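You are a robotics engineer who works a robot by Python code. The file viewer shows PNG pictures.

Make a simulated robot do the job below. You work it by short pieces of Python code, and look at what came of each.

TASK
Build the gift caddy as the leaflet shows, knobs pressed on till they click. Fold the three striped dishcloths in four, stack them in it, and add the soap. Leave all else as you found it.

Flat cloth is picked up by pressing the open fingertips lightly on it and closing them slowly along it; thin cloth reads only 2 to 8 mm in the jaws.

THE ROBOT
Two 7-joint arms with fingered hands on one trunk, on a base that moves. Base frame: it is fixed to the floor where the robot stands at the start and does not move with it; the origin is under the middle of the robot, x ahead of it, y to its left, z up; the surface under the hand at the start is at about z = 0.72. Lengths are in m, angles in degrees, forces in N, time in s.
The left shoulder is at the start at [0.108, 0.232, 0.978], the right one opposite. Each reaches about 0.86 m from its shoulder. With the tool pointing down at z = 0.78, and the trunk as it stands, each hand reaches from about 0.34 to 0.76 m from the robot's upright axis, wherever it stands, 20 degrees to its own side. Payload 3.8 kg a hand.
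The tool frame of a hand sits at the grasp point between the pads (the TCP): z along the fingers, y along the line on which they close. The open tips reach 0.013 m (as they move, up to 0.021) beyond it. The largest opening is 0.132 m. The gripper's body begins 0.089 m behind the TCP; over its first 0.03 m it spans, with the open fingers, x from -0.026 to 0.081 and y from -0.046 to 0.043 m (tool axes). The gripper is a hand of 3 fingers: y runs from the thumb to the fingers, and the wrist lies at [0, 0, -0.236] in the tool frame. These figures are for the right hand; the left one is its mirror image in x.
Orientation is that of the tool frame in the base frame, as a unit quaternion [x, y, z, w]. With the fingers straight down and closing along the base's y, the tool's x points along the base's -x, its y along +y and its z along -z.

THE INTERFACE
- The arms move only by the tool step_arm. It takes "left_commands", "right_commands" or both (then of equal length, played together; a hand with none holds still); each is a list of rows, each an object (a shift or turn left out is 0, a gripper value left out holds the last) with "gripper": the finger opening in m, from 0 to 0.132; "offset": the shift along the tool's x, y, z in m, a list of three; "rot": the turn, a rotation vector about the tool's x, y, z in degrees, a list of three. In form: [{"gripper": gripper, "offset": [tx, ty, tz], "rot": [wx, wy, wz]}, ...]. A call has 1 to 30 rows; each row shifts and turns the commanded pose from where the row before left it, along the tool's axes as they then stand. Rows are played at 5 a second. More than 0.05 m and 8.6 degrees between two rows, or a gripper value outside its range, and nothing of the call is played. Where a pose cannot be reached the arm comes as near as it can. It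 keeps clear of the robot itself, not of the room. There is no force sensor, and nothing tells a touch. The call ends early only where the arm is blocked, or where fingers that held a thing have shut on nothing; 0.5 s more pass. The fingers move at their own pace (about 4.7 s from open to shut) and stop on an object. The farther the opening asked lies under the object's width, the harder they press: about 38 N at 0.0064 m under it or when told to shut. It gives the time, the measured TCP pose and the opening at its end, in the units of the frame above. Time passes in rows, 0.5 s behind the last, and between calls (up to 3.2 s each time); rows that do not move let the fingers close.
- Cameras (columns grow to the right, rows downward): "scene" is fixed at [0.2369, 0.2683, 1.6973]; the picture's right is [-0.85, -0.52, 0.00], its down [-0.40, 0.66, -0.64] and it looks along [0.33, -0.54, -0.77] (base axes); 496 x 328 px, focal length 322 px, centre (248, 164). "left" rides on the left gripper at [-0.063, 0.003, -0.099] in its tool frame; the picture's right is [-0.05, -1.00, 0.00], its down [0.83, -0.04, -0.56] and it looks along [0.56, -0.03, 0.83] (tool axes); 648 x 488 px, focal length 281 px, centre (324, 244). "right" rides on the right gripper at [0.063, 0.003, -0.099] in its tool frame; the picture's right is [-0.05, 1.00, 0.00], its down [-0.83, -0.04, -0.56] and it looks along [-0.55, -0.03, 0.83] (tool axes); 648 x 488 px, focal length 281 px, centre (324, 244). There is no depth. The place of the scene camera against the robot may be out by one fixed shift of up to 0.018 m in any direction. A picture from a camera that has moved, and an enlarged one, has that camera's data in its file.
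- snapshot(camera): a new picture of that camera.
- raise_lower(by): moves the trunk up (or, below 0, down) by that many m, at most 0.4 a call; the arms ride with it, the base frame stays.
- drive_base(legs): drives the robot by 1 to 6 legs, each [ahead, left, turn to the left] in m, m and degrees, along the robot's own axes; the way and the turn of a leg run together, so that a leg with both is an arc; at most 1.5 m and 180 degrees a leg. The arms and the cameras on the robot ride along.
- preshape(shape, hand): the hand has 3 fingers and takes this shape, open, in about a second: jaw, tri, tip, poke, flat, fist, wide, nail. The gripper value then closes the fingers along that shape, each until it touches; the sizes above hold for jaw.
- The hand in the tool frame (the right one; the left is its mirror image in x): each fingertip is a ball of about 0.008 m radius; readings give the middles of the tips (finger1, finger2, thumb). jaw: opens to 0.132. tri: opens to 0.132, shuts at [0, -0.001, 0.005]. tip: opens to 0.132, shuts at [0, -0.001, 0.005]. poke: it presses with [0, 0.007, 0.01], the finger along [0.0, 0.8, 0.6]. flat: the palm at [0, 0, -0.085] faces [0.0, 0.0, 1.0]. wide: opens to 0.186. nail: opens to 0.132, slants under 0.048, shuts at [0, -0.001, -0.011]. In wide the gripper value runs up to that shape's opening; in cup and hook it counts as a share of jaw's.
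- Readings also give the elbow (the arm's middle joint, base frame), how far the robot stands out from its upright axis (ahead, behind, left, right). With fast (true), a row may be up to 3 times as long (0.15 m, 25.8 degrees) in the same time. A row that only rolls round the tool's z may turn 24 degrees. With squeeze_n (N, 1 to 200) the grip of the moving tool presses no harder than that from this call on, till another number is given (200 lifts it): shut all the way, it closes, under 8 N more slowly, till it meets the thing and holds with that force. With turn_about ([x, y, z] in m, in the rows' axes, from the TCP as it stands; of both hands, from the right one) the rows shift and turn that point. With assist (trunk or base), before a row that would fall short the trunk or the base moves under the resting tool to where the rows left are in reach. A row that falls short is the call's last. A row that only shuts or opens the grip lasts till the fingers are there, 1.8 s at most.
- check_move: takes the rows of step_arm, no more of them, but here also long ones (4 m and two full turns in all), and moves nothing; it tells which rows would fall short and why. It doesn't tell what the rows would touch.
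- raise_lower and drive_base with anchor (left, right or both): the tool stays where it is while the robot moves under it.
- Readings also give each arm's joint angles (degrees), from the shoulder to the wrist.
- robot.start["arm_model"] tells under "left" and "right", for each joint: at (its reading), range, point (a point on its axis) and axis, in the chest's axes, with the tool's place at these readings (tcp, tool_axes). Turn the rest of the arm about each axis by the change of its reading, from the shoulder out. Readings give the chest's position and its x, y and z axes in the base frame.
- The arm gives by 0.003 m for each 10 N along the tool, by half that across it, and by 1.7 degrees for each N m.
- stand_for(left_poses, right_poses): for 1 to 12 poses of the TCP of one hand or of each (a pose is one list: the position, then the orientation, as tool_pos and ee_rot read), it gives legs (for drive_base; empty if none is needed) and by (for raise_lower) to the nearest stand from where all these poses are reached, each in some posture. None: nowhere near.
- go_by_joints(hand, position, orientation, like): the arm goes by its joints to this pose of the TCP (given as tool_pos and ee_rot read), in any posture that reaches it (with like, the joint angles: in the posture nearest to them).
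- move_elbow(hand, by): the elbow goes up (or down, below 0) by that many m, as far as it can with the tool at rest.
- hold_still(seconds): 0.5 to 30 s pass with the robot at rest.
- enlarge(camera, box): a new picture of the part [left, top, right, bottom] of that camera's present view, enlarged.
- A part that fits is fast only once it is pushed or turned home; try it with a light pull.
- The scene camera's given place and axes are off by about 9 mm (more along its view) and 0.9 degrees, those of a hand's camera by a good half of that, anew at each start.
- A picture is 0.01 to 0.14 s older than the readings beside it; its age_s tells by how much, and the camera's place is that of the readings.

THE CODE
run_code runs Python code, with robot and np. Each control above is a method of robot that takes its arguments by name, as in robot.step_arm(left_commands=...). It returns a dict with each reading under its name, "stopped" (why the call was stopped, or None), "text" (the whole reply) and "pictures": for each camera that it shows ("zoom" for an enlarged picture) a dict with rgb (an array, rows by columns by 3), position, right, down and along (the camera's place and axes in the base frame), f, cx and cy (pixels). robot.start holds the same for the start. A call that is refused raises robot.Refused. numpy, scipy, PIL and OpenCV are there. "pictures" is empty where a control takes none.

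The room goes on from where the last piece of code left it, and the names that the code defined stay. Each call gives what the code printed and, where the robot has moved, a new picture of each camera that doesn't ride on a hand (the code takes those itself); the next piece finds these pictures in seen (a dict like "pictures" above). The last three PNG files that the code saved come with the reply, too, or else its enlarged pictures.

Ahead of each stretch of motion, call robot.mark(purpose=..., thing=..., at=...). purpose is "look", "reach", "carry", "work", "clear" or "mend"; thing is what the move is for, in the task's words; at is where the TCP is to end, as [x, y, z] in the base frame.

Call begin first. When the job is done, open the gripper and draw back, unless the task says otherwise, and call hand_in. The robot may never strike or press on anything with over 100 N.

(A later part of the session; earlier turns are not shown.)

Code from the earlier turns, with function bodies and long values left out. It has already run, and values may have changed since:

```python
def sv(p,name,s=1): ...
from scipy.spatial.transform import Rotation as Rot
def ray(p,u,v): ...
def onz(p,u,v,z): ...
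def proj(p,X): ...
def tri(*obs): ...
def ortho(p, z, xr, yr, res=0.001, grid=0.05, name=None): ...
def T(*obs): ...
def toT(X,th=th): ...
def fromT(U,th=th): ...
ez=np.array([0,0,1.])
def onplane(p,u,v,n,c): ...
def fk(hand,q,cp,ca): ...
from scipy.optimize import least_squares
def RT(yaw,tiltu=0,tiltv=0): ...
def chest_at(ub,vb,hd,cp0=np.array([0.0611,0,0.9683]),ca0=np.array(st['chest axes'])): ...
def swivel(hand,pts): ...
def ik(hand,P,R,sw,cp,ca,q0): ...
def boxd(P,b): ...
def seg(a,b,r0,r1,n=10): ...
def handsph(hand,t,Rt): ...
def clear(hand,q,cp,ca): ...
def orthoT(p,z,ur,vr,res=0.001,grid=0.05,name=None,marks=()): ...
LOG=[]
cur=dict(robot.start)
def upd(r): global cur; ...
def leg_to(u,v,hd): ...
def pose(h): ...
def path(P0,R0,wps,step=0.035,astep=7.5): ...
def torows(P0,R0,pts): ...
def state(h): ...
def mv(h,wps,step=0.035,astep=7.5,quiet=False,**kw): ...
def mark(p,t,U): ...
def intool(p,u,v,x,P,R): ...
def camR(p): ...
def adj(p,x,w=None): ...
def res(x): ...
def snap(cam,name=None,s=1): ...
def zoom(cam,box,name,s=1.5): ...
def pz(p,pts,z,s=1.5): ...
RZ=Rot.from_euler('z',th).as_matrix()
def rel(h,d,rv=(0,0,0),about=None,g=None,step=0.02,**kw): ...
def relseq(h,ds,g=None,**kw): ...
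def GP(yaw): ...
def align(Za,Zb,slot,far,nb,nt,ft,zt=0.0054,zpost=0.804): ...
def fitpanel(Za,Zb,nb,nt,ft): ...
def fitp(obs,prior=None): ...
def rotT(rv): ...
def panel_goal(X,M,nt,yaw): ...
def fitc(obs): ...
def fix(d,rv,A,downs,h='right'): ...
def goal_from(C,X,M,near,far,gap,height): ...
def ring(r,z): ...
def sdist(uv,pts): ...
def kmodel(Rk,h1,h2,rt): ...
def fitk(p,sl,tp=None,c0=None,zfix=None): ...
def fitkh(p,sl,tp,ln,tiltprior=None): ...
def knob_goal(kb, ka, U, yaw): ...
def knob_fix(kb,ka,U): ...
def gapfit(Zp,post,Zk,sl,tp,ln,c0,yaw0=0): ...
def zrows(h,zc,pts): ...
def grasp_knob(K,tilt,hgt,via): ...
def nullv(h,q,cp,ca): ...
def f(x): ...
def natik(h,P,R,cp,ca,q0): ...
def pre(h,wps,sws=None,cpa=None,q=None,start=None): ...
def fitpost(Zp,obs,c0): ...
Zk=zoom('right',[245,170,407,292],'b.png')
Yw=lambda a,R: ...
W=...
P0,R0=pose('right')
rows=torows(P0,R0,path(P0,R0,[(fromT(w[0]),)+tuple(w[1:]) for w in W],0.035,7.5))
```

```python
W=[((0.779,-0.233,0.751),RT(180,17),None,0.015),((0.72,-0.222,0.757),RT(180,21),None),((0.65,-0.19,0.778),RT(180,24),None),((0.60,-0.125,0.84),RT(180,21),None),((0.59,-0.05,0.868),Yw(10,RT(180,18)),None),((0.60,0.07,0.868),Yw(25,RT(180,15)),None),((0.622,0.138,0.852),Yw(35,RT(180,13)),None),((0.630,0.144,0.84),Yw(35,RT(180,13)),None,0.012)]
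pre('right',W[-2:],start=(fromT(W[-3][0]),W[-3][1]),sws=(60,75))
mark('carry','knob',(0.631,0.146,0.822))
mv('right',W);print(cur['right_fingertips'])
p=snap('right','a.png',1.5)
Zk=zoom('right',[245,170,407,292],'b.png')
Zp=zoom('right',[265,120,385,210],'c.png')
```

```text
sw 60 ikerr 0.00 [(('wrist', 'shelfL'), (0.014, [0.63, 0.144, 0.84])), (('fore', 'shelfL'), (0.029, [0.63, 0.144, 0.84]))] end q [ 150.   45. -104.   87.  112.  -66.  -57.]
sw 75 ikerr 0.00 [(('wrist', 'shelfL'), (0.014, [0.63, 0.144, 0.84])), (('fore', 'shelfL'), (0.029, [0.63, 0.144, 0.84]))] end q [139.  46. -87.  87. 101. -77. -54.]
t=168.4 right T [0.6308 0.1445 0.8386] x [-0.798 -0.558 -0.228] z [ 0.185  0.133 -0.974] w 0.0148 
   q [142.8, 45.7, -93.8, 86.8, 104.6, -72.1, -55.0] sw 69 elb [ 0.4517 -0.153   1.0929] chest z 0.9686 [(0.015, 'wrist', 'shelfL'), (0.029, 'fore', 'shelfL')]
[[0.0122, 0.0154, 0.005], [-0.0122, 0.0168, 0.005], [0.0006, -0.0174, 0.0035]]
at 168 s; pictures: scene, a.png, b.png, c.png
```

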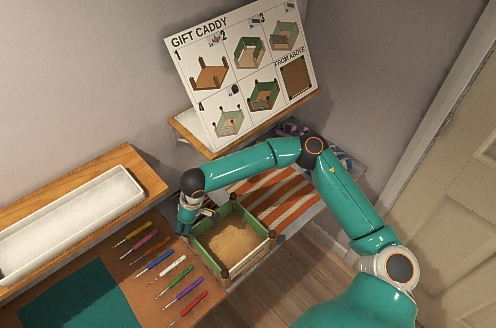

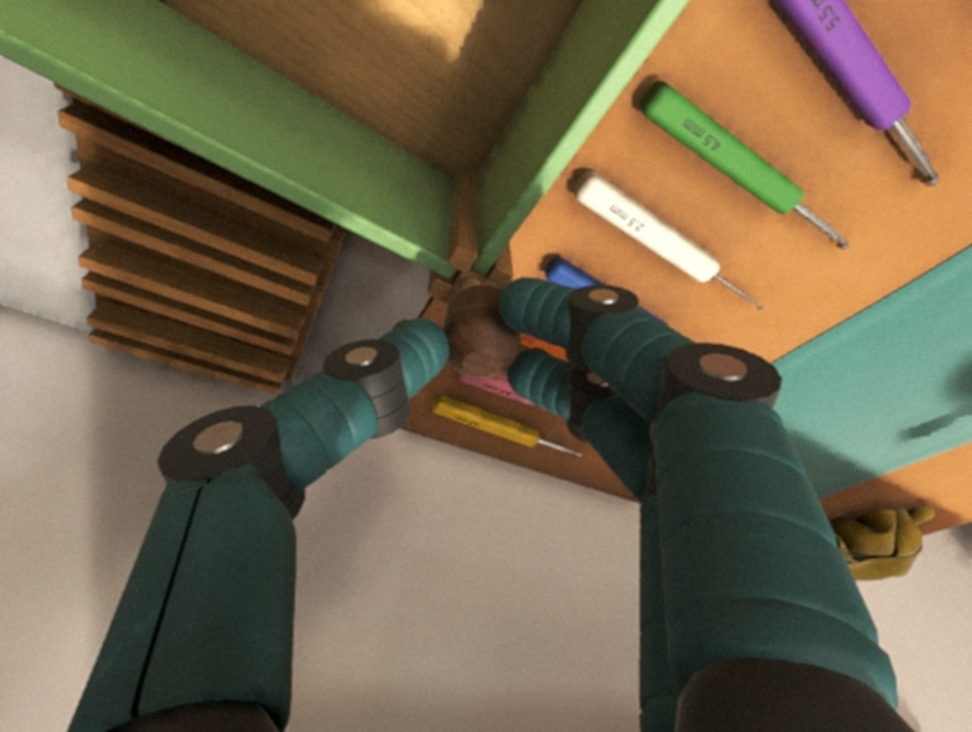

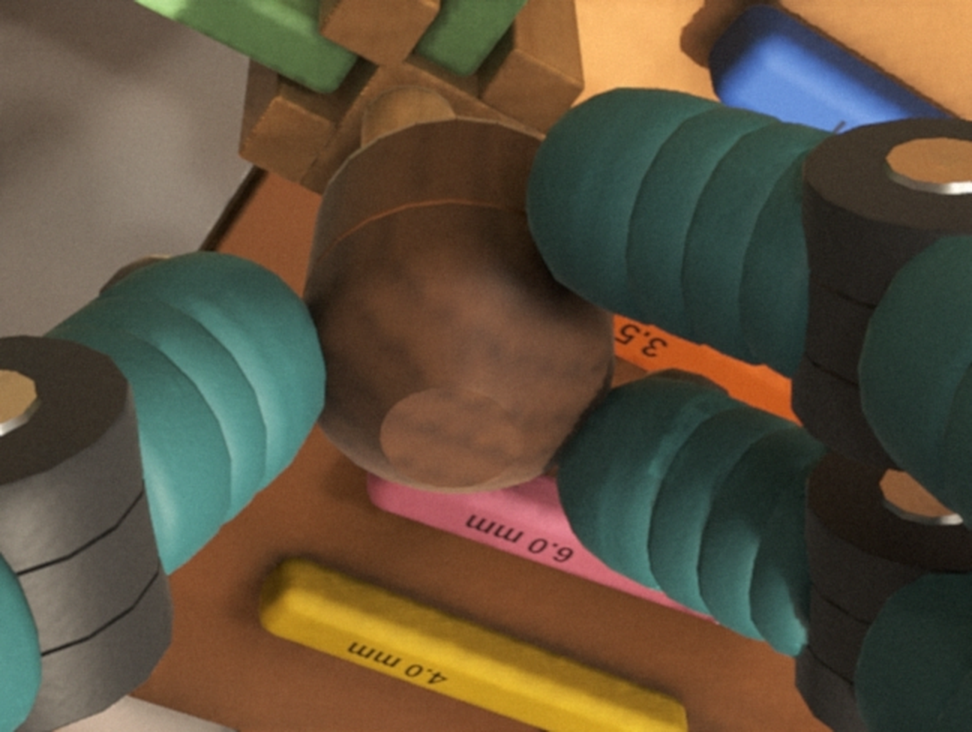

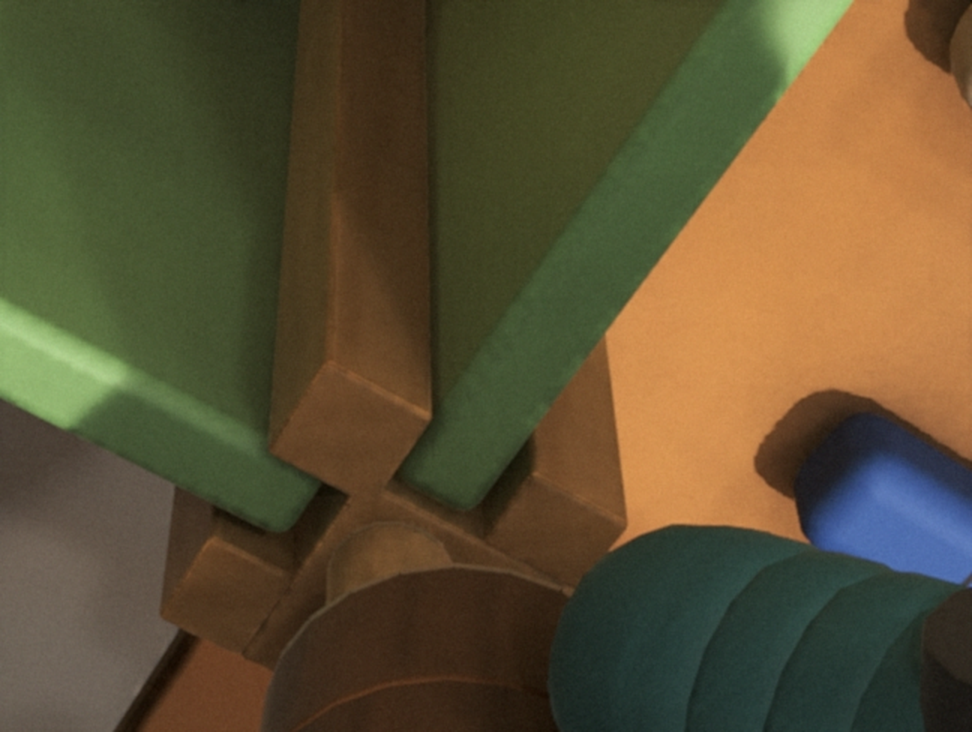

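```python
pts=[(330,361),(268,447),(431,416),(214,533),(160,613),(533,473),(626,524)]
print(pz(Zp,pts,0.804).round(4))
def fpost(x):
    a,g=x[3],x[4];M=[(-a,-a,0),(-g,-a,0),(-a,-g,0),(g,-a,0),(a,-a,0),(-a,g,0),(-a,a,0)]
    return np.r_[np.concatenate([(proj(Zp,fromT(x[:3]+np.array(m)))*1.5-uv) for uv,m in zip(pts,M)]),(x[2]-0.804)/0.0002]
s=least_squares(fpost,[0.631,0.146,0.804,0.011,0.003],x_scale=0.01);print(s.x.round(4),s.fun.round(1));PB=s.x[:3]
kb,ka=fitkh(Zk,[(308,280),(316,220),(335,178),(370,143),(420,122),(480,118),(530,130),(325,435),(365,475),(450,492),(520,482),(612,360)],[(381,435),(400,468),(455,487),(505,475),(530,440),(510,405),(455,388),(405,399)],[(335,242),(380,213),(440,200),(510,206)],RT(180,13).T@ez)
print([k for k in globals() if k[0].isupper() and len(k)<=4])
```

```text
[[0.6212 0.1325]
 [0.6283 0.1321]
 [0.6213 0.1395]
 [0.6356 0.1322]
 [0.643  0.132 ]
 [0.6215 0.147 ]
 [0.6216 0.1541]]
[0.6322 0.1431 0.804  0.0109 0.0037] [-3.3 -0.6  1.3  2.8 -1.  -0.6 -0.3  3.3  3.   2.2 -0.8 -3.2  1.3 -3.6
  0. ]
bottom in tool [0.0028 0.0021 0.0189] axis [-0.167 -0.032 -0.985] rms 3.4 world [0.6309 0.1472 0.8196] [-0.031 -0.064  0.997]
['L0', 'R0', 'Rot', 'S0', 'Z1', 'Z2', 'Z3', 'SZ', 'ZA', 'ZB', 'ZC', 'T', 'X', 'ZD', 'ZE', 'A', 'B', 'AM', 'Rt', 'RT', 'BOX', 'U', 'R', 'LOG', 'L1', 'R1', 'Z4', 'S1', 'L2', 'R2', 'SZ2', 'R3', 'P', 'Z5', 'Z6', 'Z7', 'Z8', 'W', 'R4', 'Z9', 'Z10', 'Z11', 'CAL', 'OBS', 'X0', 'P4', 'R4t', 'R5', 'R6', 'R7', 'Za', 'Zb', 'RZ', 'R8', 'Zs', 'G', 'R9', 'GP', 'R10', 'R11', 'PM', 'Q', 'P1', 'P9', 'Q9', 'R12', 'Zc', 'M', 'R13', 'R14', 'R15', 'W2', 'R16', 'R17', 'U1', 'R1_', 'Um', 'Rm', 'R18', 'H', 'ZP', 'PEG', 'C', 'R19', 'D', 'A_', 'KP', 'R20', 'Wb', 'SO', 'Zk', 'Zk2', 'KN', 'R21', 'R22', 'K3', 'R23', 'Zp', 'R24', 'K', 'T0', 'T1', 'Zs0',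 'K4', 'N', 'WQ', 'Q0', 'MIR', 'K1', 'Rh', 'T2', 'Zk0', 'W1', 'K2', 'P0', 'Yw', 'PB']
at 168 s; pictures: none, as the robot has not moved
```

```python
Pf,Rf=knob_fix(kb,ka,[PB[0],PB[1],0.8125])
P,R=pose('right');Rm=(Rot.from_rotvec(0.6*Rot.from_matrix(Rf@R.T).as_rotvec())*Rot.from_matrix(R)).as_matrix()
U1=toT(fromT([PB[0],PB[1],0.8165])-Rm@kb);U2=toT(fromT([PB[0],PB[1],0.8115])-Rm@kb);print(U1,U2,RZ.T@Rm[:,2],RZ.T@Rm@ka)
pre('right',[(U1,Rm,None),(U2,Rm,None),(U2-[0,0,0.008],Rm,None)])
mv('right',[(U1,Rm,None,0.01),(U2,Rm,None,0.005)]);print(cur['right_fingertips'])
Zk=zoom('right',[245,170,407,292],'b.png')
Zp=zoom('right',[265,120,385,210],'c.png')
```

```text
[0.6325 0.1412 0.8356] [0.6325 0.1412 0.8306] [ 0.16697822  0.09542325 -0.98133209] [-0.01252417 -0.02549086  0.9995966 ]
sw 62 ikerr 0.00 [(('wrist', 'shelfL'), (0.009, [0.632, 0.141, 0.836])), (('fore', 'shelfL'), (0.02, [0.632, 0.141, 0.831]))] end q [ 146.   43. -102.   85.  109.  -69.  -57.]
sw 76 ikerr 0.00 [(('wrist', 'shelfL'), (0.009, [0.632, 0.141, 0.836])), (('fore', 'shelfL'), (0.02, [0.632, 0.141, 0.831]))] end q [136.  44. -86.  85.  99. -79. -55.]
t=169.1 right T [0.6321 0.1405 0.8306] x [-0.804 -0.564 -0.186] z [ 0.165  0.09  -0.982] w 0.0148 
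   q [142.5, 44.0, -94.4, 84.6, 105.0, -74.3, -56.1] sw 69 elb [ 0.4544 -0.1439  1.09  ] chest z 0.9686 [(0.01, 'wrist', 'shelfL'), (0.02, 'fore', 'shelfL')]
[[0.0122, 0.0154, 0.005], [-0.0122, 0.0168, 0.005], [0.0006, -0.0174, 0.0035]]
at 169 s; pictures: scene, b.png, c.png
```

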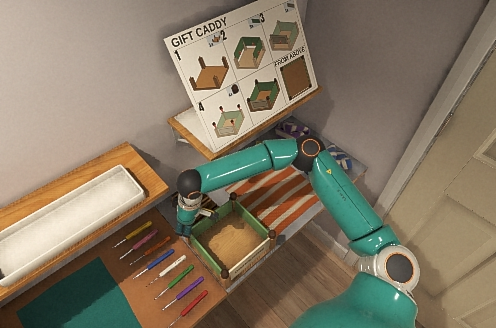

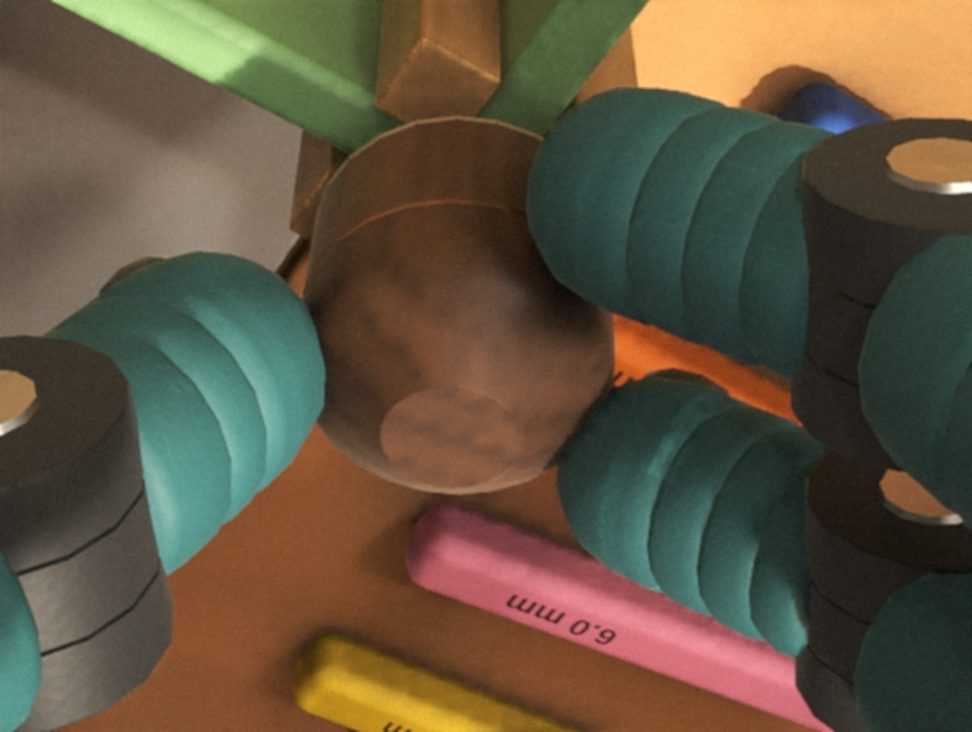

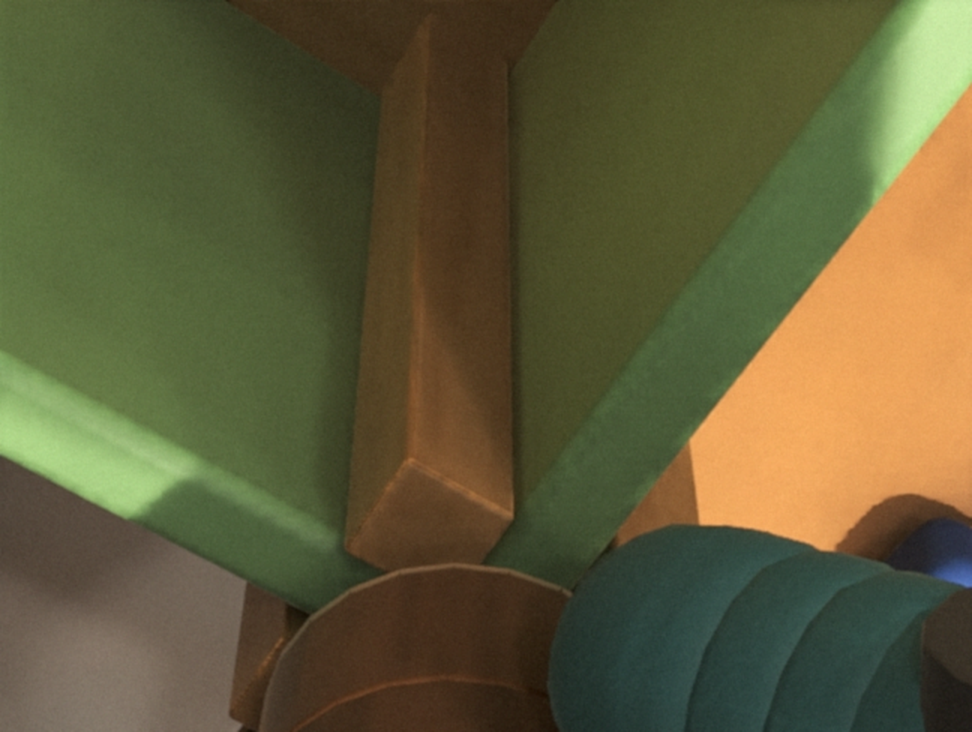

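```python
print(pz(Zp,[(410,460),(346,548),(513,519)],0.804).round(4),'want',PB[:2]-0.0109)
P,R=pose('right');print('knob bottom',toT(P+R@kb))
mark('work','knob',(U2[0],U2[1],0.8225))
xy=fromT(U2)
rows=zrows('right',U2[2],[(xy,0.826,None),(None,0.8225,0.008),(None,0.818,0.008),(None,0.814,0.008),(None,0.8105,0.008),(None,0.8105,0.008)])
r=upd(robot.step_arm(right_commands=rows,squeeze_n=60));print(r['stopped']);state('right');print(cur['right_fingertips'])
Zk=zoom('right',[245,170,407,292],'b.png')
```

```text
[[0.6214 0.1325]
 [0.6285 0.1323]
 [0.6215 0.1397]] want [0.6212587  0.13222243]
knob bottom [0.6317 0.1424 0.8115]
None
t=170.4 right T [0.6313 0.1409 0.8236] x [-0.802 -0.564 -0.197] z [ 0.171  0.1   -0.98 ] w 0.0162 
   q [142.3, 44.1, -95.5, 85.3, 104.7, -72.4, -55.6] sw 68 elb [ 0.4544 -0.1449  1.0891] chest z 0.9691 [(0.013, 'wrist', 'shelfL'), (0.022, 'fore', 'shelfL')]
[[0.0121, 0.01, 0.003], [-0.0123, 0.0164, 0.0048], [-0.0003, -0.0114, 0.0011]]
at 170 s; pictures: scene, b.png
```

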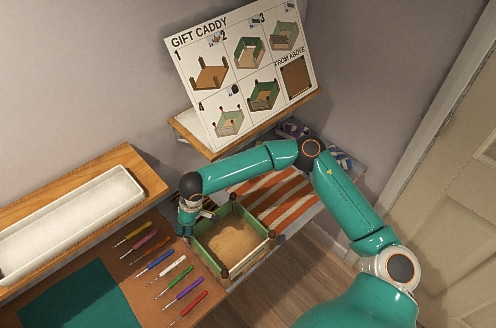

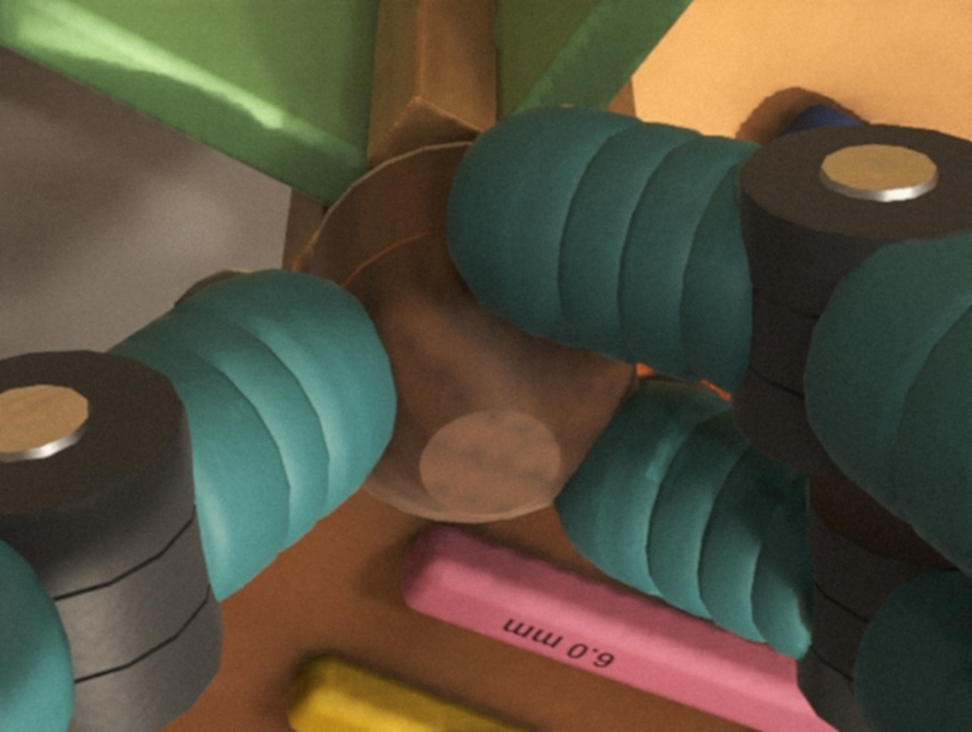

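```python
kb2,ka2=fitkh(Zk,[(312,245),(330,208),(365,173),(410,152),(460,143),(365,490),(420,515),(480,522),(540,508),(635,385)],[(420,465),(440,503),(490,518),(540,500),(560,462),(540,425),(490,410),(440,425)],[(347,280),(380,250),(440,230)],R.T@ez)
print(pz(Zk,[(415,97)],0.804))
rows=zrows('right',0.8105,[(None,0.817,None),(None,0.8235,None)])
r=upd(robot.step_arm(right_commands=rows));state('right')
rows=zrows('right',0.8235,[(None,0.8235,0.012),(None,0.8265,0.012),(None,0.8295,0.012)])
r=upd(robot.step_arm(right_commands=rows,squeeze_n=5));state('right');print(cur['right_fingertips'])
Zk2=zoom('right',[245,170,407,292],'c.png')
```

```text
bottom in tool [0.0013 0.0015 0.0168] axis [-0.153  0.09  -0.984] rms 3.0 world [0.6323 0.1431 0.8069] [-0.097  0.062  0.993]
[[0.6217  0.13279]]
t=171.2 right T [0.6313 0.1407 0.8253] x [-0.803 -0.565 -0.187] z [ 0.163  0.094 -0.982] w 0.0151 
   q [142.4, 44.0, -95.2, 84.9, 105.1, -73.2, -55.9] sw 68 elb [ 0.4541 -0.144   1.0888] chest z 0.9687 [(0.011, 'wrist', 'shelfL'), (0.02, 'fore', 'shelfL')]
t=172.3 right T [0.6319 0.1417 0.8307] x [-0.803 -0.565 -0.19 ] z [ 0.167  0.093 -0.981] w 0.0134 
   q [142.8, 44.0, -94.8, 84.7, 105.2, -73.8, -56.0] sw 68 elb [ 0.4543 -0.144   1.0911] chest z 0.9688 [(0.01, 'wrist', 'shelfL'), (0.02, 'fore', 'shelfL')]
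[[0.0125, 0.0107, 0.0025], [-0.0118, 0.013, 0.0049], [0.0001, -0.0112, 0.0018]]
at 172 s; pictures: scene, c.png
```

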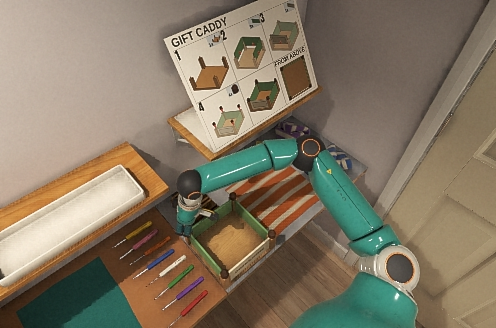

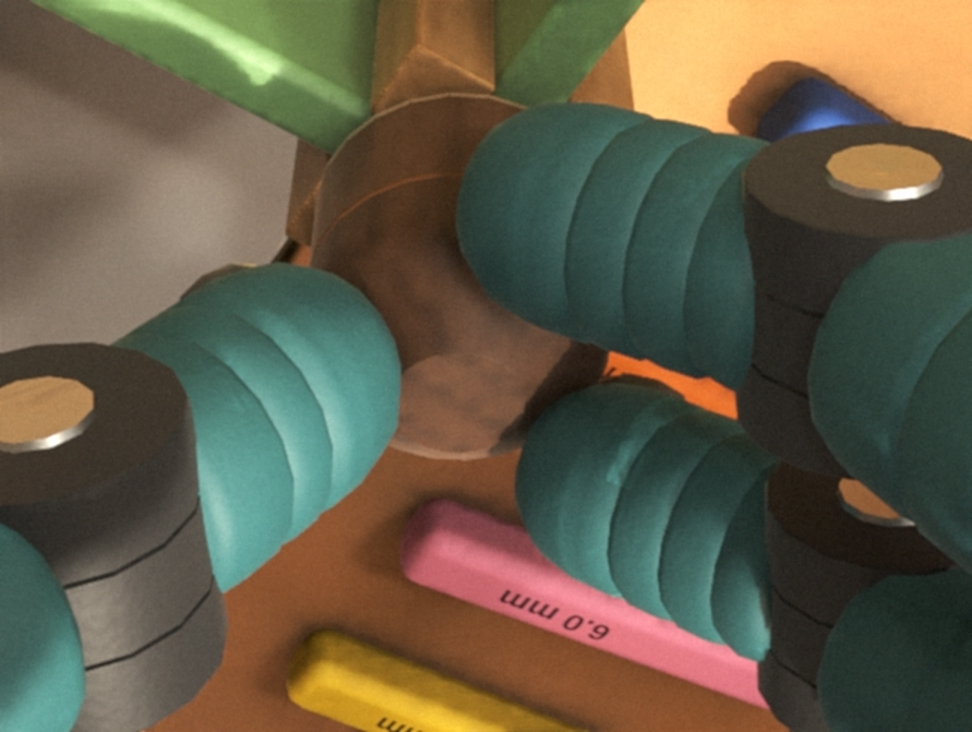

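```python
kb3,ka3=fitkh(Zk2,[(313,245),(316,195),(335,153),(370,118),(410,100),(460,94),(520,103),(392,443),(430,456),(480,459),(520,450),(606,360)],[(399,385),(415,363),(455,353),(500,360),(527,395),(515,430),(460,453),(410,440)],[(328,224),(370,192),(420,177),(460,175)],R.T@ez)
print(pz(Zk2,[(421,45)],0.804))
Zp2=zoom('right',[275,165,355,225],'a.png')
s=zoom('scene',[160,190,290,290],'b.png')
```

```text
bottom in tool [0.0028 0.0019 0.024 ] axis [-0.186 -0.008 -0.983] rms 2.4 world [0.6325 0.1439 0.8066] [-0.011  0.007  1.   ]
[[0.62168 0.1337 ]]
at 172 s; pictures: a.png, b.png
```

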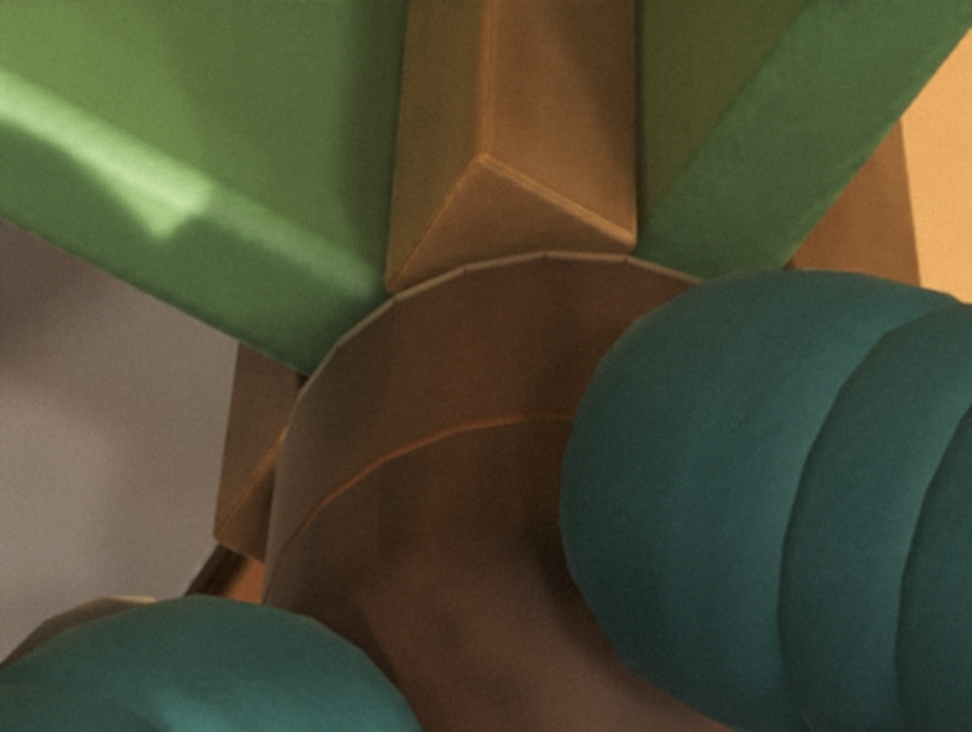

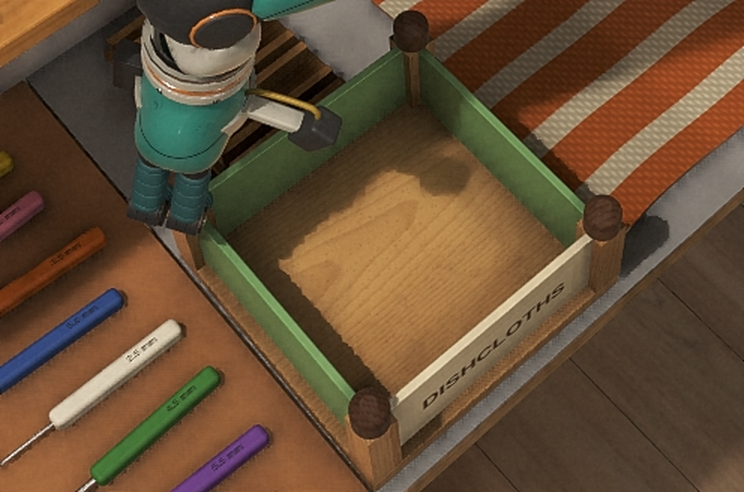

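```python
a,g=0.0109,0.0037
x=gapfit(Zp2,[((482,155),(-a,-a,0)),((636,243),(-a,-g,0)),((387,292),(-g,-a,0)),((214,538),(a,-a,0))],Zk2,[(313,245),(316,195),(335,153),(370,118),(410,100),(460,94),(520,103),(392,443),(430,456),(480,459),(520,450),(606,360)],[(399,385),(415,363),(455,353),(500,360),(527,395),(515,430),(460,453),(410,440)],[(328,224),(370,192),(420,177),(460,175)],[0.632,0.143,0.804])
for i,r in enumerate(LOG[-45:]):
    print(round(r['time'],1),toT(np.array(r['right_tool_pos'])).round(4),r['right_fingertips'])
s1=zoom('scene',[250,220,290,250],'a.png');s2=zoom('scene',[205,260,245,290],'b.png')
```

```text
post [0.6324 0.1441 0.8049] yaw -0.5 gap 0.0016 rms 2.3
93.2 [ 0.6062 -0.3603  0.7734] [[0.0117, 0.0724, 0.0053], [-0.0131, 0.073, 0.0056], [0.0002, -0.0735, 0.0044]]
95.4 [ 0.6062 -0.3602  0.7734] [[0.0113, 0.0265, 0.0044], [-0.0123, 0.0246, 0.0051], [-0.0003, -0.0273, 0.0041]]
97.8 [ 0.6331 -0.3601  0.7419] [[0.0117, 0.0115, 0.0032], [-0.0122, 0.0153, 0.0052], [-0.0001, -0.0136, 0.0031]]
100.9 [ 0.4435 -0.0414  0.8428] [[0.0122, 0.0154, 0.005], [-0.0122, 0.0153, 0.0052], [-0.0002, -0.016, 0.0038]]
101.8 [ 0.4436 -0.0415  0.8431] [[0.0115, 0.0114, 0.0048], [-0.0122, 0.0153, 0.0052], [0.0001, -0.0147, 0.003]]
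103.3 [ 0.4471 -0.0402  0.8295] [[0.0124, 0.0121, 0.0055], [-0.0122, 0.0134, 0.0042], [0.0003, -0.0137, 0.0039]]
104.6 [ 0.4482 -0.0401  0.8224] [[0.0117, 0.014, 0.0044], [-0.0124, 0.0137, 0.0033], [-0.0006, -0.0152, 0.0037]]
105.7 [ 0.4479 -0.0406  0.8254] [[0.0117, 0.014, 0.0044], [-0.0117, 0.0135, 0.0053], [0.0, -0.0144, 0.0043]]
107.0 [ 0.4452 -0.0411  0.8429] [[0.0121, 0.0072, 0.0049], [-0.0122, 0.0065, 0.0045], [0.0005, -0.007, 0.0039]]
108.7 [ 0.4455 -0.0423  0.828 ] [[0.0119, -0.0076, -0.0012], [-0.0114, -0.0068, -0.0009], [0.0, 0.0098, -0.0045]]
109.8 [ 0.4456 -0.0409  0.8289] [[0.0118, -0.0032, 0.0011], [-0.0123, -0.0058, 0.0003], [-0.0008, 0.0087, -0.0035]]
111.5 [ 0.447  -0.0386  0.826 ] [[0.0117, -0.0034, -0.0035], [-0.0124, -0.0025, -0.0054], [0.0, 0.0024, -0.008]]
113.5 [ 0.4474 -0.0383  0.8267] [[0.0122, -0.0027, -0.0028], [-0.0121, -0.0033, -0.0038], [-0.0002, -0.0008, -0.0069]]
114.9 [ 0.4456 -0.044   0.8301] [[0.0119, 0.0046, 0.0], [-0.0109, 0.0034, -0.0013], [-0.0003, -0.0189, 0.0013]]
116.7 [ 0.4462 -0.0396  0.8446] [[0.0121, 0.0229, 0.0057], [-0.0121, 0.0229, 0.0047], [-0.0002, -0.0242, 0.0039]]
118.9 [ 0.4467 -0.0396  0.8167] [[0.0117, 0.0162, 0.0046], [-0.0118, 0.0165, 0.0055], [0.0003, -0.0166, 0.0036]]
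119.7 [ 0.4466 -0.0397  0.8222] [[0.0118, 0.0138, 0.0042], [-0.0124, 0.0155, 0.0048], [-0.0007, -0.0146, 0.0029]]
120.9 [ 0.4466 -0.04    0.8228] [[0.0118, 0.0263, 0.0053], [-0.0116, 0.0244, 0.0046], [-0.0001, -0.0271, 0.0036]]
124.2 [ 0.604  -0.415   0.7803] [[0.0118, 0.0263, 0.0053], [-0.0116, 0.0244, 0.0046], [-0.0001, -0.0271, 0.0036]]
126.9 [ 0.6193 -0.4245  0.7394] [[0.0122, 0.0116, 0.0035], [-0.0113, 0.0169, 0.0045], [0.0004, -0.015, 0.0037]]
131.0 [0.4483 0.1464 0.8356] [[0.0123, 0.014, 0.004], [-0.0113, 0.0169, 0.0045], [-0.0005, -0.0168, 0.0029]]
132.7 [0.4475 0.146  0.8209] [[0.0115, 0.0133, 0.0053], [-0.0113, 0.0169, 0.0045], [-0.0005, -0.0168, 0.0029]]
134.0 [0.4477 0.1462 0.8199] [[0.0116, 0.0112, 0.0025], [-0.0118, 0.0158, 0.0054], [-0.0005, -0.014, 0.003]]
135.0 [0.4471 0.146  0.8248] [[0.0122, 0.012, 0.0051], [-0.0118, 0.0158, 0.0054], [0.0004, -0.0151, 0.0029]]
137.3 [0.4471 0.146  0.8188] [[0.0107, 0.0101, 0.0035], [-0.0118, 0.0158, 0.0054], [-0.0004, -0.014, 0.0027]]
138.1 [0.447  0.146  0.8198] [[0.0107, 0.0101, 0.0035], [-0.0118, 0.0158, 0.0054], [-0.0004, -0.014, 0.0027]]
139.2 [0.4476 0.1467 0.8251] [[0.0123, 0.011, 0.0035], [-0.0117, 0.0173, 0.0063], [0.0003, -0.0139, 0.0027]]
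140.6 [0.4477 0.1465 0.8256] [[0.011, 0.0248, 0.0056], [-0.013, 0.0256, 0.0052], [0.0, -0.027, 0.0038]]
144.3 [ 0.735  -0.1434  0.7612] [[0.011, 0.0248, 0.0056], [-0.013, 0.0256, 0.0052], [0.0, -0.027, 0.0038]]
147.6 [ 0.782  -0.1473  0.7414] [[0.0116, 0.0118, 0.0032], [-0.0123, 0.0154, 0.0037], [-0.0003, -0.0149, 0.003]]
150.7 [ 0.6305 -0.0393  0.84  ] [[0.012, 0.0138, 0.0048], [-0.0111, 0.0152, 0.0052], [-0.0002, -0.0169, 0.0042]]
151.6 [ 0.627  -0.042   0.8315] [[0.0118, 0.0135, 0.0049], [-0.0111, 0.0152, 0.0052], [0.0002, -0.0164, 0.0049]]
153.5 [ 0.6276 -0.0415  0.8226] [[0.0122, 0.0112, 0.0049], [-0.0118, 0.0149, 0.0051], [-0.0002, -0.0128, 0.0021]]
154.0 [ 0.6275 -0.0413  0.8224] [[0.0115, 0.0097, 0.0041], [-0.0121, 0.0139, 0.0048], [0.0004, -0.0145, 0.0017]]
154.7 [ 0.6275 -0.0415  0.8229] [[0.0122, 0.0108, 0.0039], [-0.012, 0.0152, 0.0051], [0.0012, -0.0127, 0.0024]]
155.8 [ 0.6274 -0.0417  0.8275] [[0.0118, 0.0111, 0.0048], [-0.012, 0.0137, 0.0048], [-0.0002, -0.0135, 0.003]]
157.1 [ 0.6275 -0.0416  0.8284] [[0.0119, 0.026, 0.0056], [-0.0123, 0.026, 0.0056], [-0.0005, -0.0268, 0.0043]]
158.5 [ 0.5955 -0.0995  0.8445] [[0.0123, 0.0286, 0.0052], [-0.0117, 0.0281, 0.0045], [0.0, -0.0289, 0.004]]
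160.9 [ 0.7352 -0.2284  0.7623] [[0.0126, 0.031, 0.005], [-0.0122, 0.03, 0.0048], [0.0004, -0.0315, 0.0046]]
163.8 [ 0.7888 -0.2346  0.7424] [[0.0116, 0.0105, 0.003], [-0.0123, 0.0156, 0.0052], [0.0007, -0.0142, 0.0024]]
168.4 [0.6308 0.1445 0.8386] [[0.0122, 0.0154, 0.005], [-0.0122, 0.0168, 0.005], [0.0006, -0.0174, 0.0035]]
169.1 [0.6321 0.1405 0.8306] [[0.0122, 0.0154, 0.005], [-0.0122, 0.0168, 0.005], [0.0006, -0.0174, 0.0035]]
170.4 [0.6313 0.1409 0.8236] [[0.0121, 0.01, 0.003], [-0.0123, 0.0164, 0.0048], [-0.0003, -0.0114, 0.0011]]
171.2 [0.6313 0.1407 0.8253] [[0.0119, 0.0094, 0.0036], [-0.0123, 0.0164, 0.0048], [-0.0003, -0.0114, 0.0011]]
172.3 [0.6319 0.1417 0.8307] [[0.0125, 0.0107, 0.0025], [-0.0118, 0.013, 0.0049], [0.0001, -0.0112, 0.0018]]
at 172 s; pictures: a.png, b.png
```

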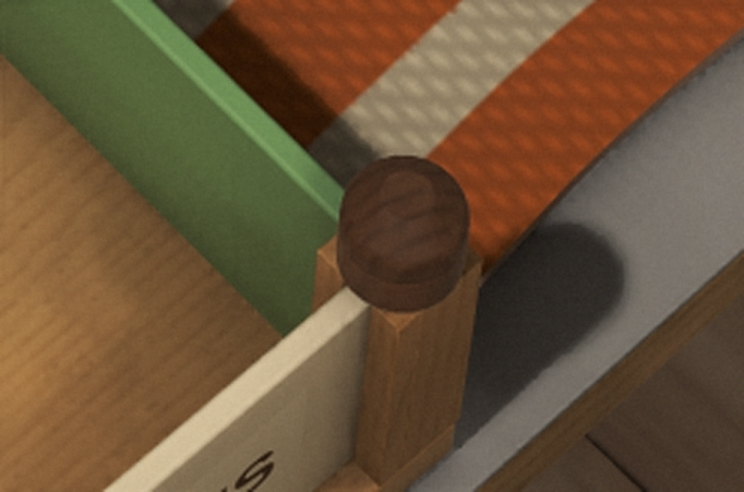

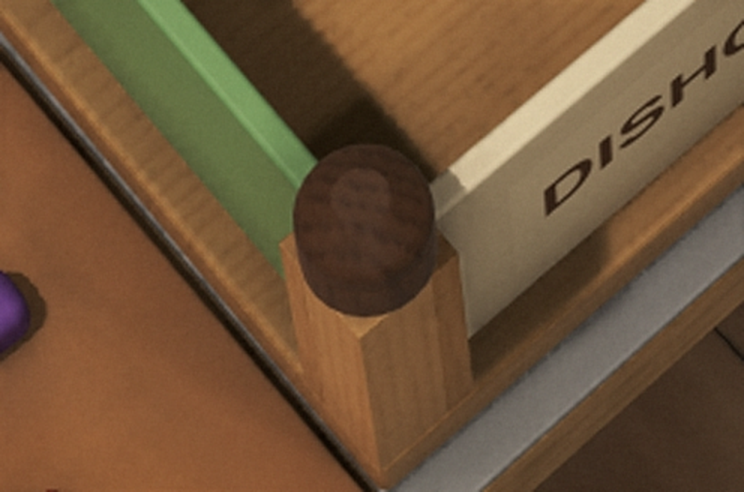

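```python
P,R=pose('right');Kc=fromT([0.6325,0.1439,0.8066+0.0085]);Ug=toT(Kc-R@np.array([0.0005,0.0015,0.005]));print(Ug)
mark('work','knob',Ug)
xy=fromT(Ug)
rows=zrows('right',0.8295,[(None,0.8295,0.026),(xy,0.824,0.027),(None,Ug[2],0.027),(None,Ug[2],0.016)])
r=upd(robot.step_arm(right_commands=rows,squeeze_n=20));state('right');print(cur['right_fingertips'])
rows=zrows('right',Ug[2],[(None,Ug[2],0.012),(None,Ug[2]-0.005,0.012),(None,Ug[2]-0.010,0.012),(None,Ug[2]-0.0145,0.012),(None,Ug[2]-0.0145,0.012)])
r=upd(robot.step_arm(right_commands=rows,squeeze_n=60));state('right');print(cur['right_fingertips']);zc=Ug[2]-0.0145;print(zc)
Zk=zoom('right',[245,170,407,292],'b.png');Zp2=zoom('right',[275,175,355,235],'a.png')
```

```text
[0.6329 0.1425 0.8201]
t=175.0 right T [0.6334 0.1424 0.8205] x [-0.803 -0.566 -0.188] z [ 0.166  0.091 -0.982] w 0.0182 
   q [141.8, 43.6, -95.1, 84.6, 104.4, -73.0, -55.8] sw 68 elb [ 0.4559 -0.1427  1.0861] chest z 0.9688 [(0.009, 'wrist', 'shelfL'), (0.018, 'fore', 'shelfL')]
[[0.012, 0.0133, 0.0042], [-0.0116, 0.0175, 0.0048], [-0.0006, -0.0153, 0.003]]
t=176.3 right T [0.6331 0.1426 0.8175] x [-0.801 -0.564 -0.199] z [ 0.172  0.102 -0.98 ] w 0.0176 
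   q [141.1, 43.8, -94.8, 85.0, 103.7, -72.3, -55.5] sw 69 elb [ 0.4565 -0.1444  1.0828] chest z 0.9689 [(0.012, 'wrist', 'shelfL'), (0.021, 'fore', 'shelfL')]
[[0.0123, 0.012, 0.0032], [-0.0116, 0.0169, 0.004], [0.0002, -0.0133, 0.0031]]
0.8056000000000001
at 176 s; pictures: scene, b.png, a.png
```

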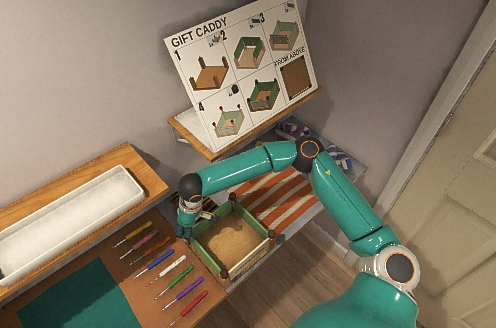

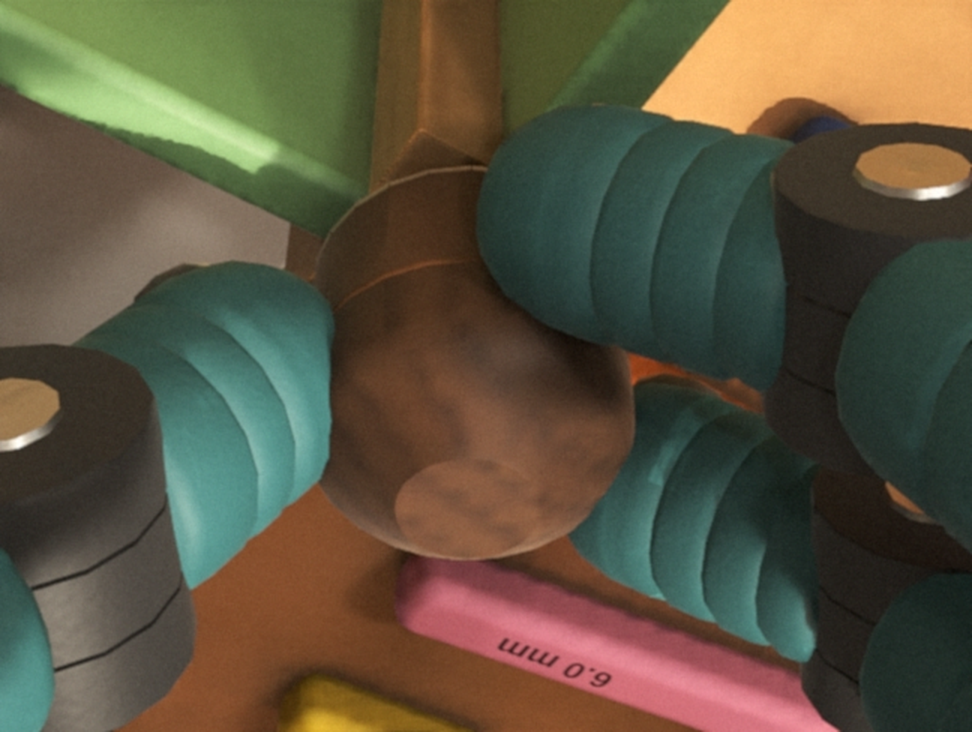

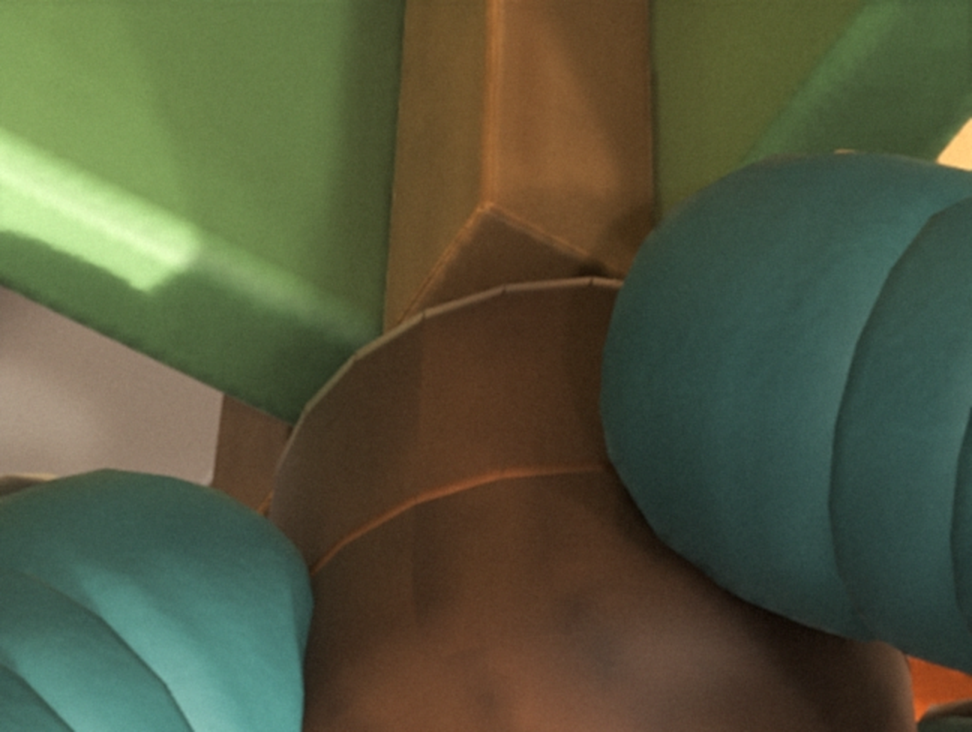

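```python
rows=zrows('right',zc,[(None,0.812,None),(None,0.818,None)])
r=upd(robot.step_arm(right_commands=rows));state('right');print(cur['right_fingertips'])
Zk=zoom('right',[275,175,355,235],'a.png')
rows=zrows('right',0.818,[(None,0.818,0.012),(None,0.821,0.012),(None,0.824,0.012)])
r=upd(robot.step_arm(right_commands=rows,squeeze_n=5));state('right');print(cur['right_fingertips'])
Zk2=zoom('right',[245,170,407,292],'c.png');Zp2=zoom('right',[275,170,355,230],'b.png')
```

```text
t=177.2 right T [0.6333 0.1424 0.8183] x [-0.803 -0.565 -0.189] z [ 0.164  0.096 -0.982] w 0.0174 
   q [142.1, 43.6, -95.8, 84.7, 105.0, -72.3, -56.0] sw 68 elb [ 0.4559 -0.1425  1.086 ] chest z 0.9683 [(0.01, 'wrist', 'shelfL'), (0.018, 'fore', 'shelfL')]
[[0.0123, 0.012, 0.0032], [-0.0119, 0.0158, 0.0042], [0.0002, -0.0133, 0.0031]]
t=178.3 right T [0.6333 0.1427 0.8241] x [-0.803 -0.566 -0.188] z [ 0.166  0.091 -0.982] w 0.0162 
   q [142.5, 43.5, -95.5, 84.3, 105.2, -73.1, -56.2] sw 68 elb [ 0.4546 -0.1417  1.089 ] chest z 0.9684 [(0.008, 'wrist', 'shelfL'), (0.018, 'fore', 'shelfL')]
[[0.0114, 0.0131, 0.0043], [-0.012, 0.0172, 0.0051], [0.0002, -0.0149, 0.0033]]
at 178 s; pictures: scene, a.png, c.png, b.png
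```

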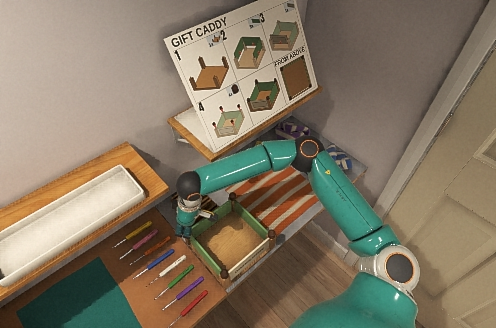

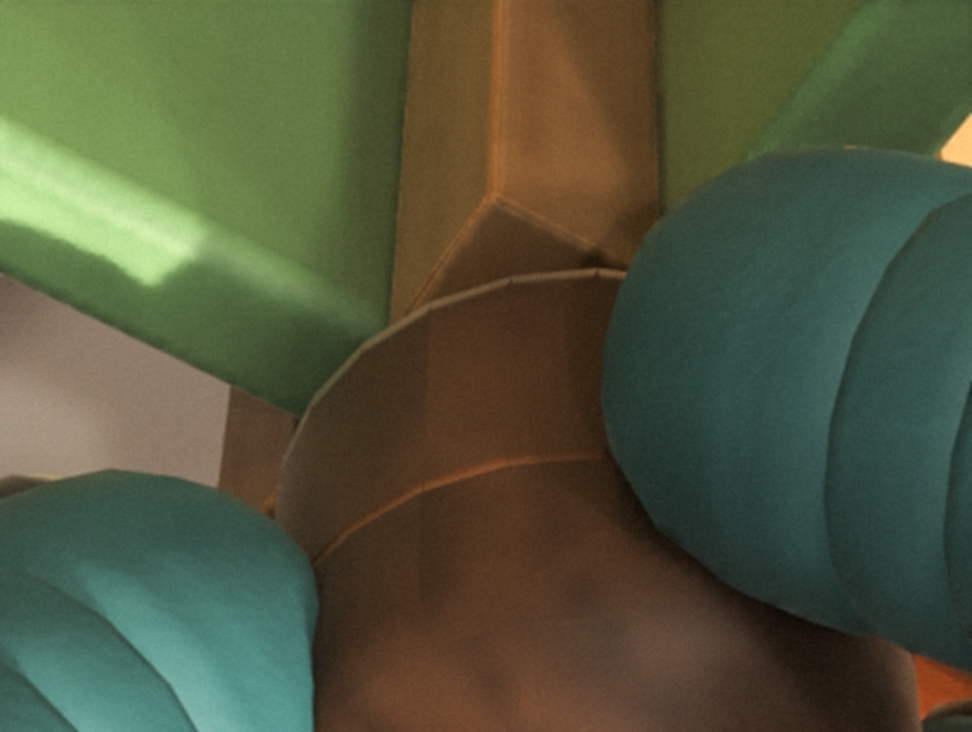

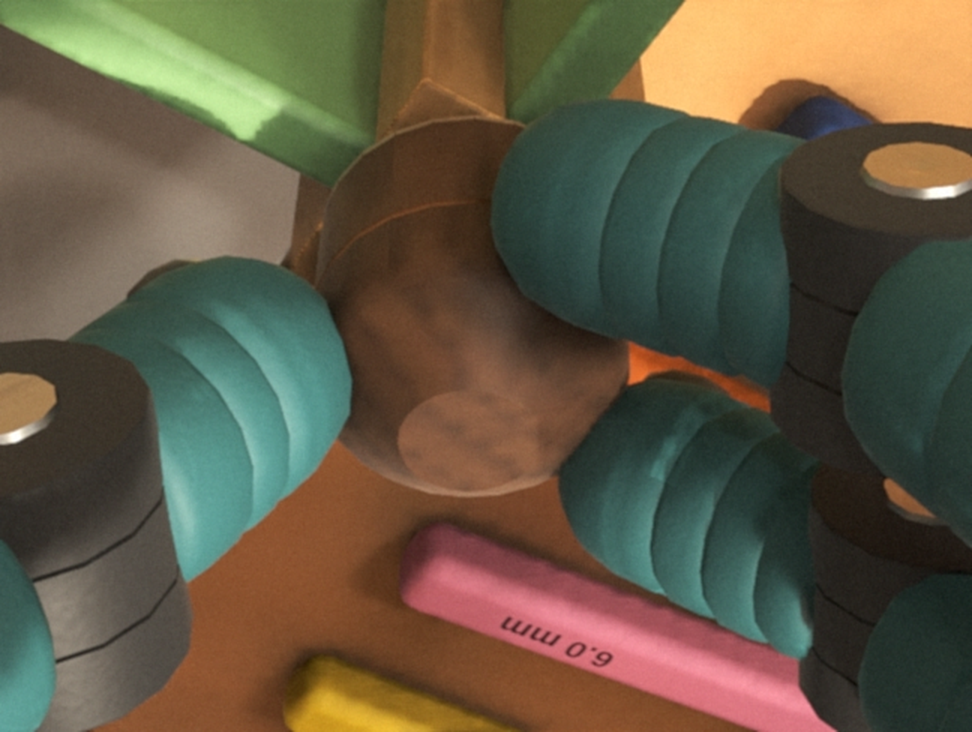

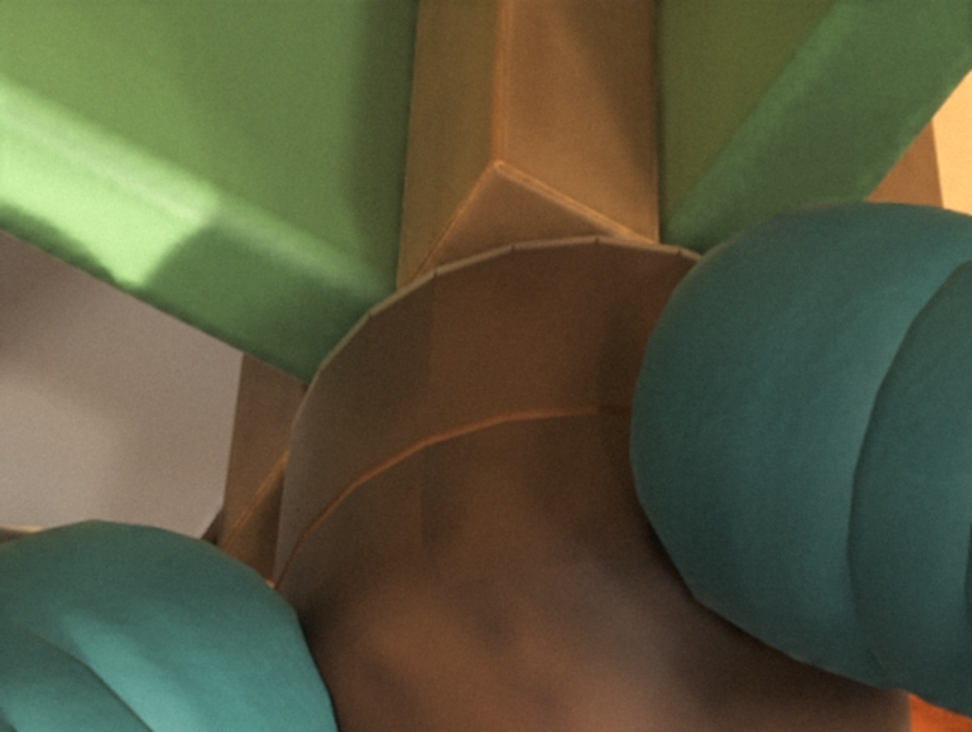

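```python
x=gapfit(Zp2,[((498,162),(-a,-a,0)),((659,243),(-a,-g,0)),((222,547),(a,-a,0))],Zk2,[(316,270),(321,215),(340,172),(370,145),(410,124),(470,117),(520,123),(345,445),(385,480),(460,496),(530,486),(628,360)],[(399,440),(418,405),(470,391),(520,405),(541,440),(520,475),(470,489),(418,474)],[(330,255),(370,222),(420,206),(470,201)],[0.632,0.143,0.804])
Zall=snap('right','a.png',1.5)
```

```text
post [0.6324 0.1449 0.8049] yaw -0.5 gap 0.0005 rms 3.0
at 178 s; pictures: a.png
```

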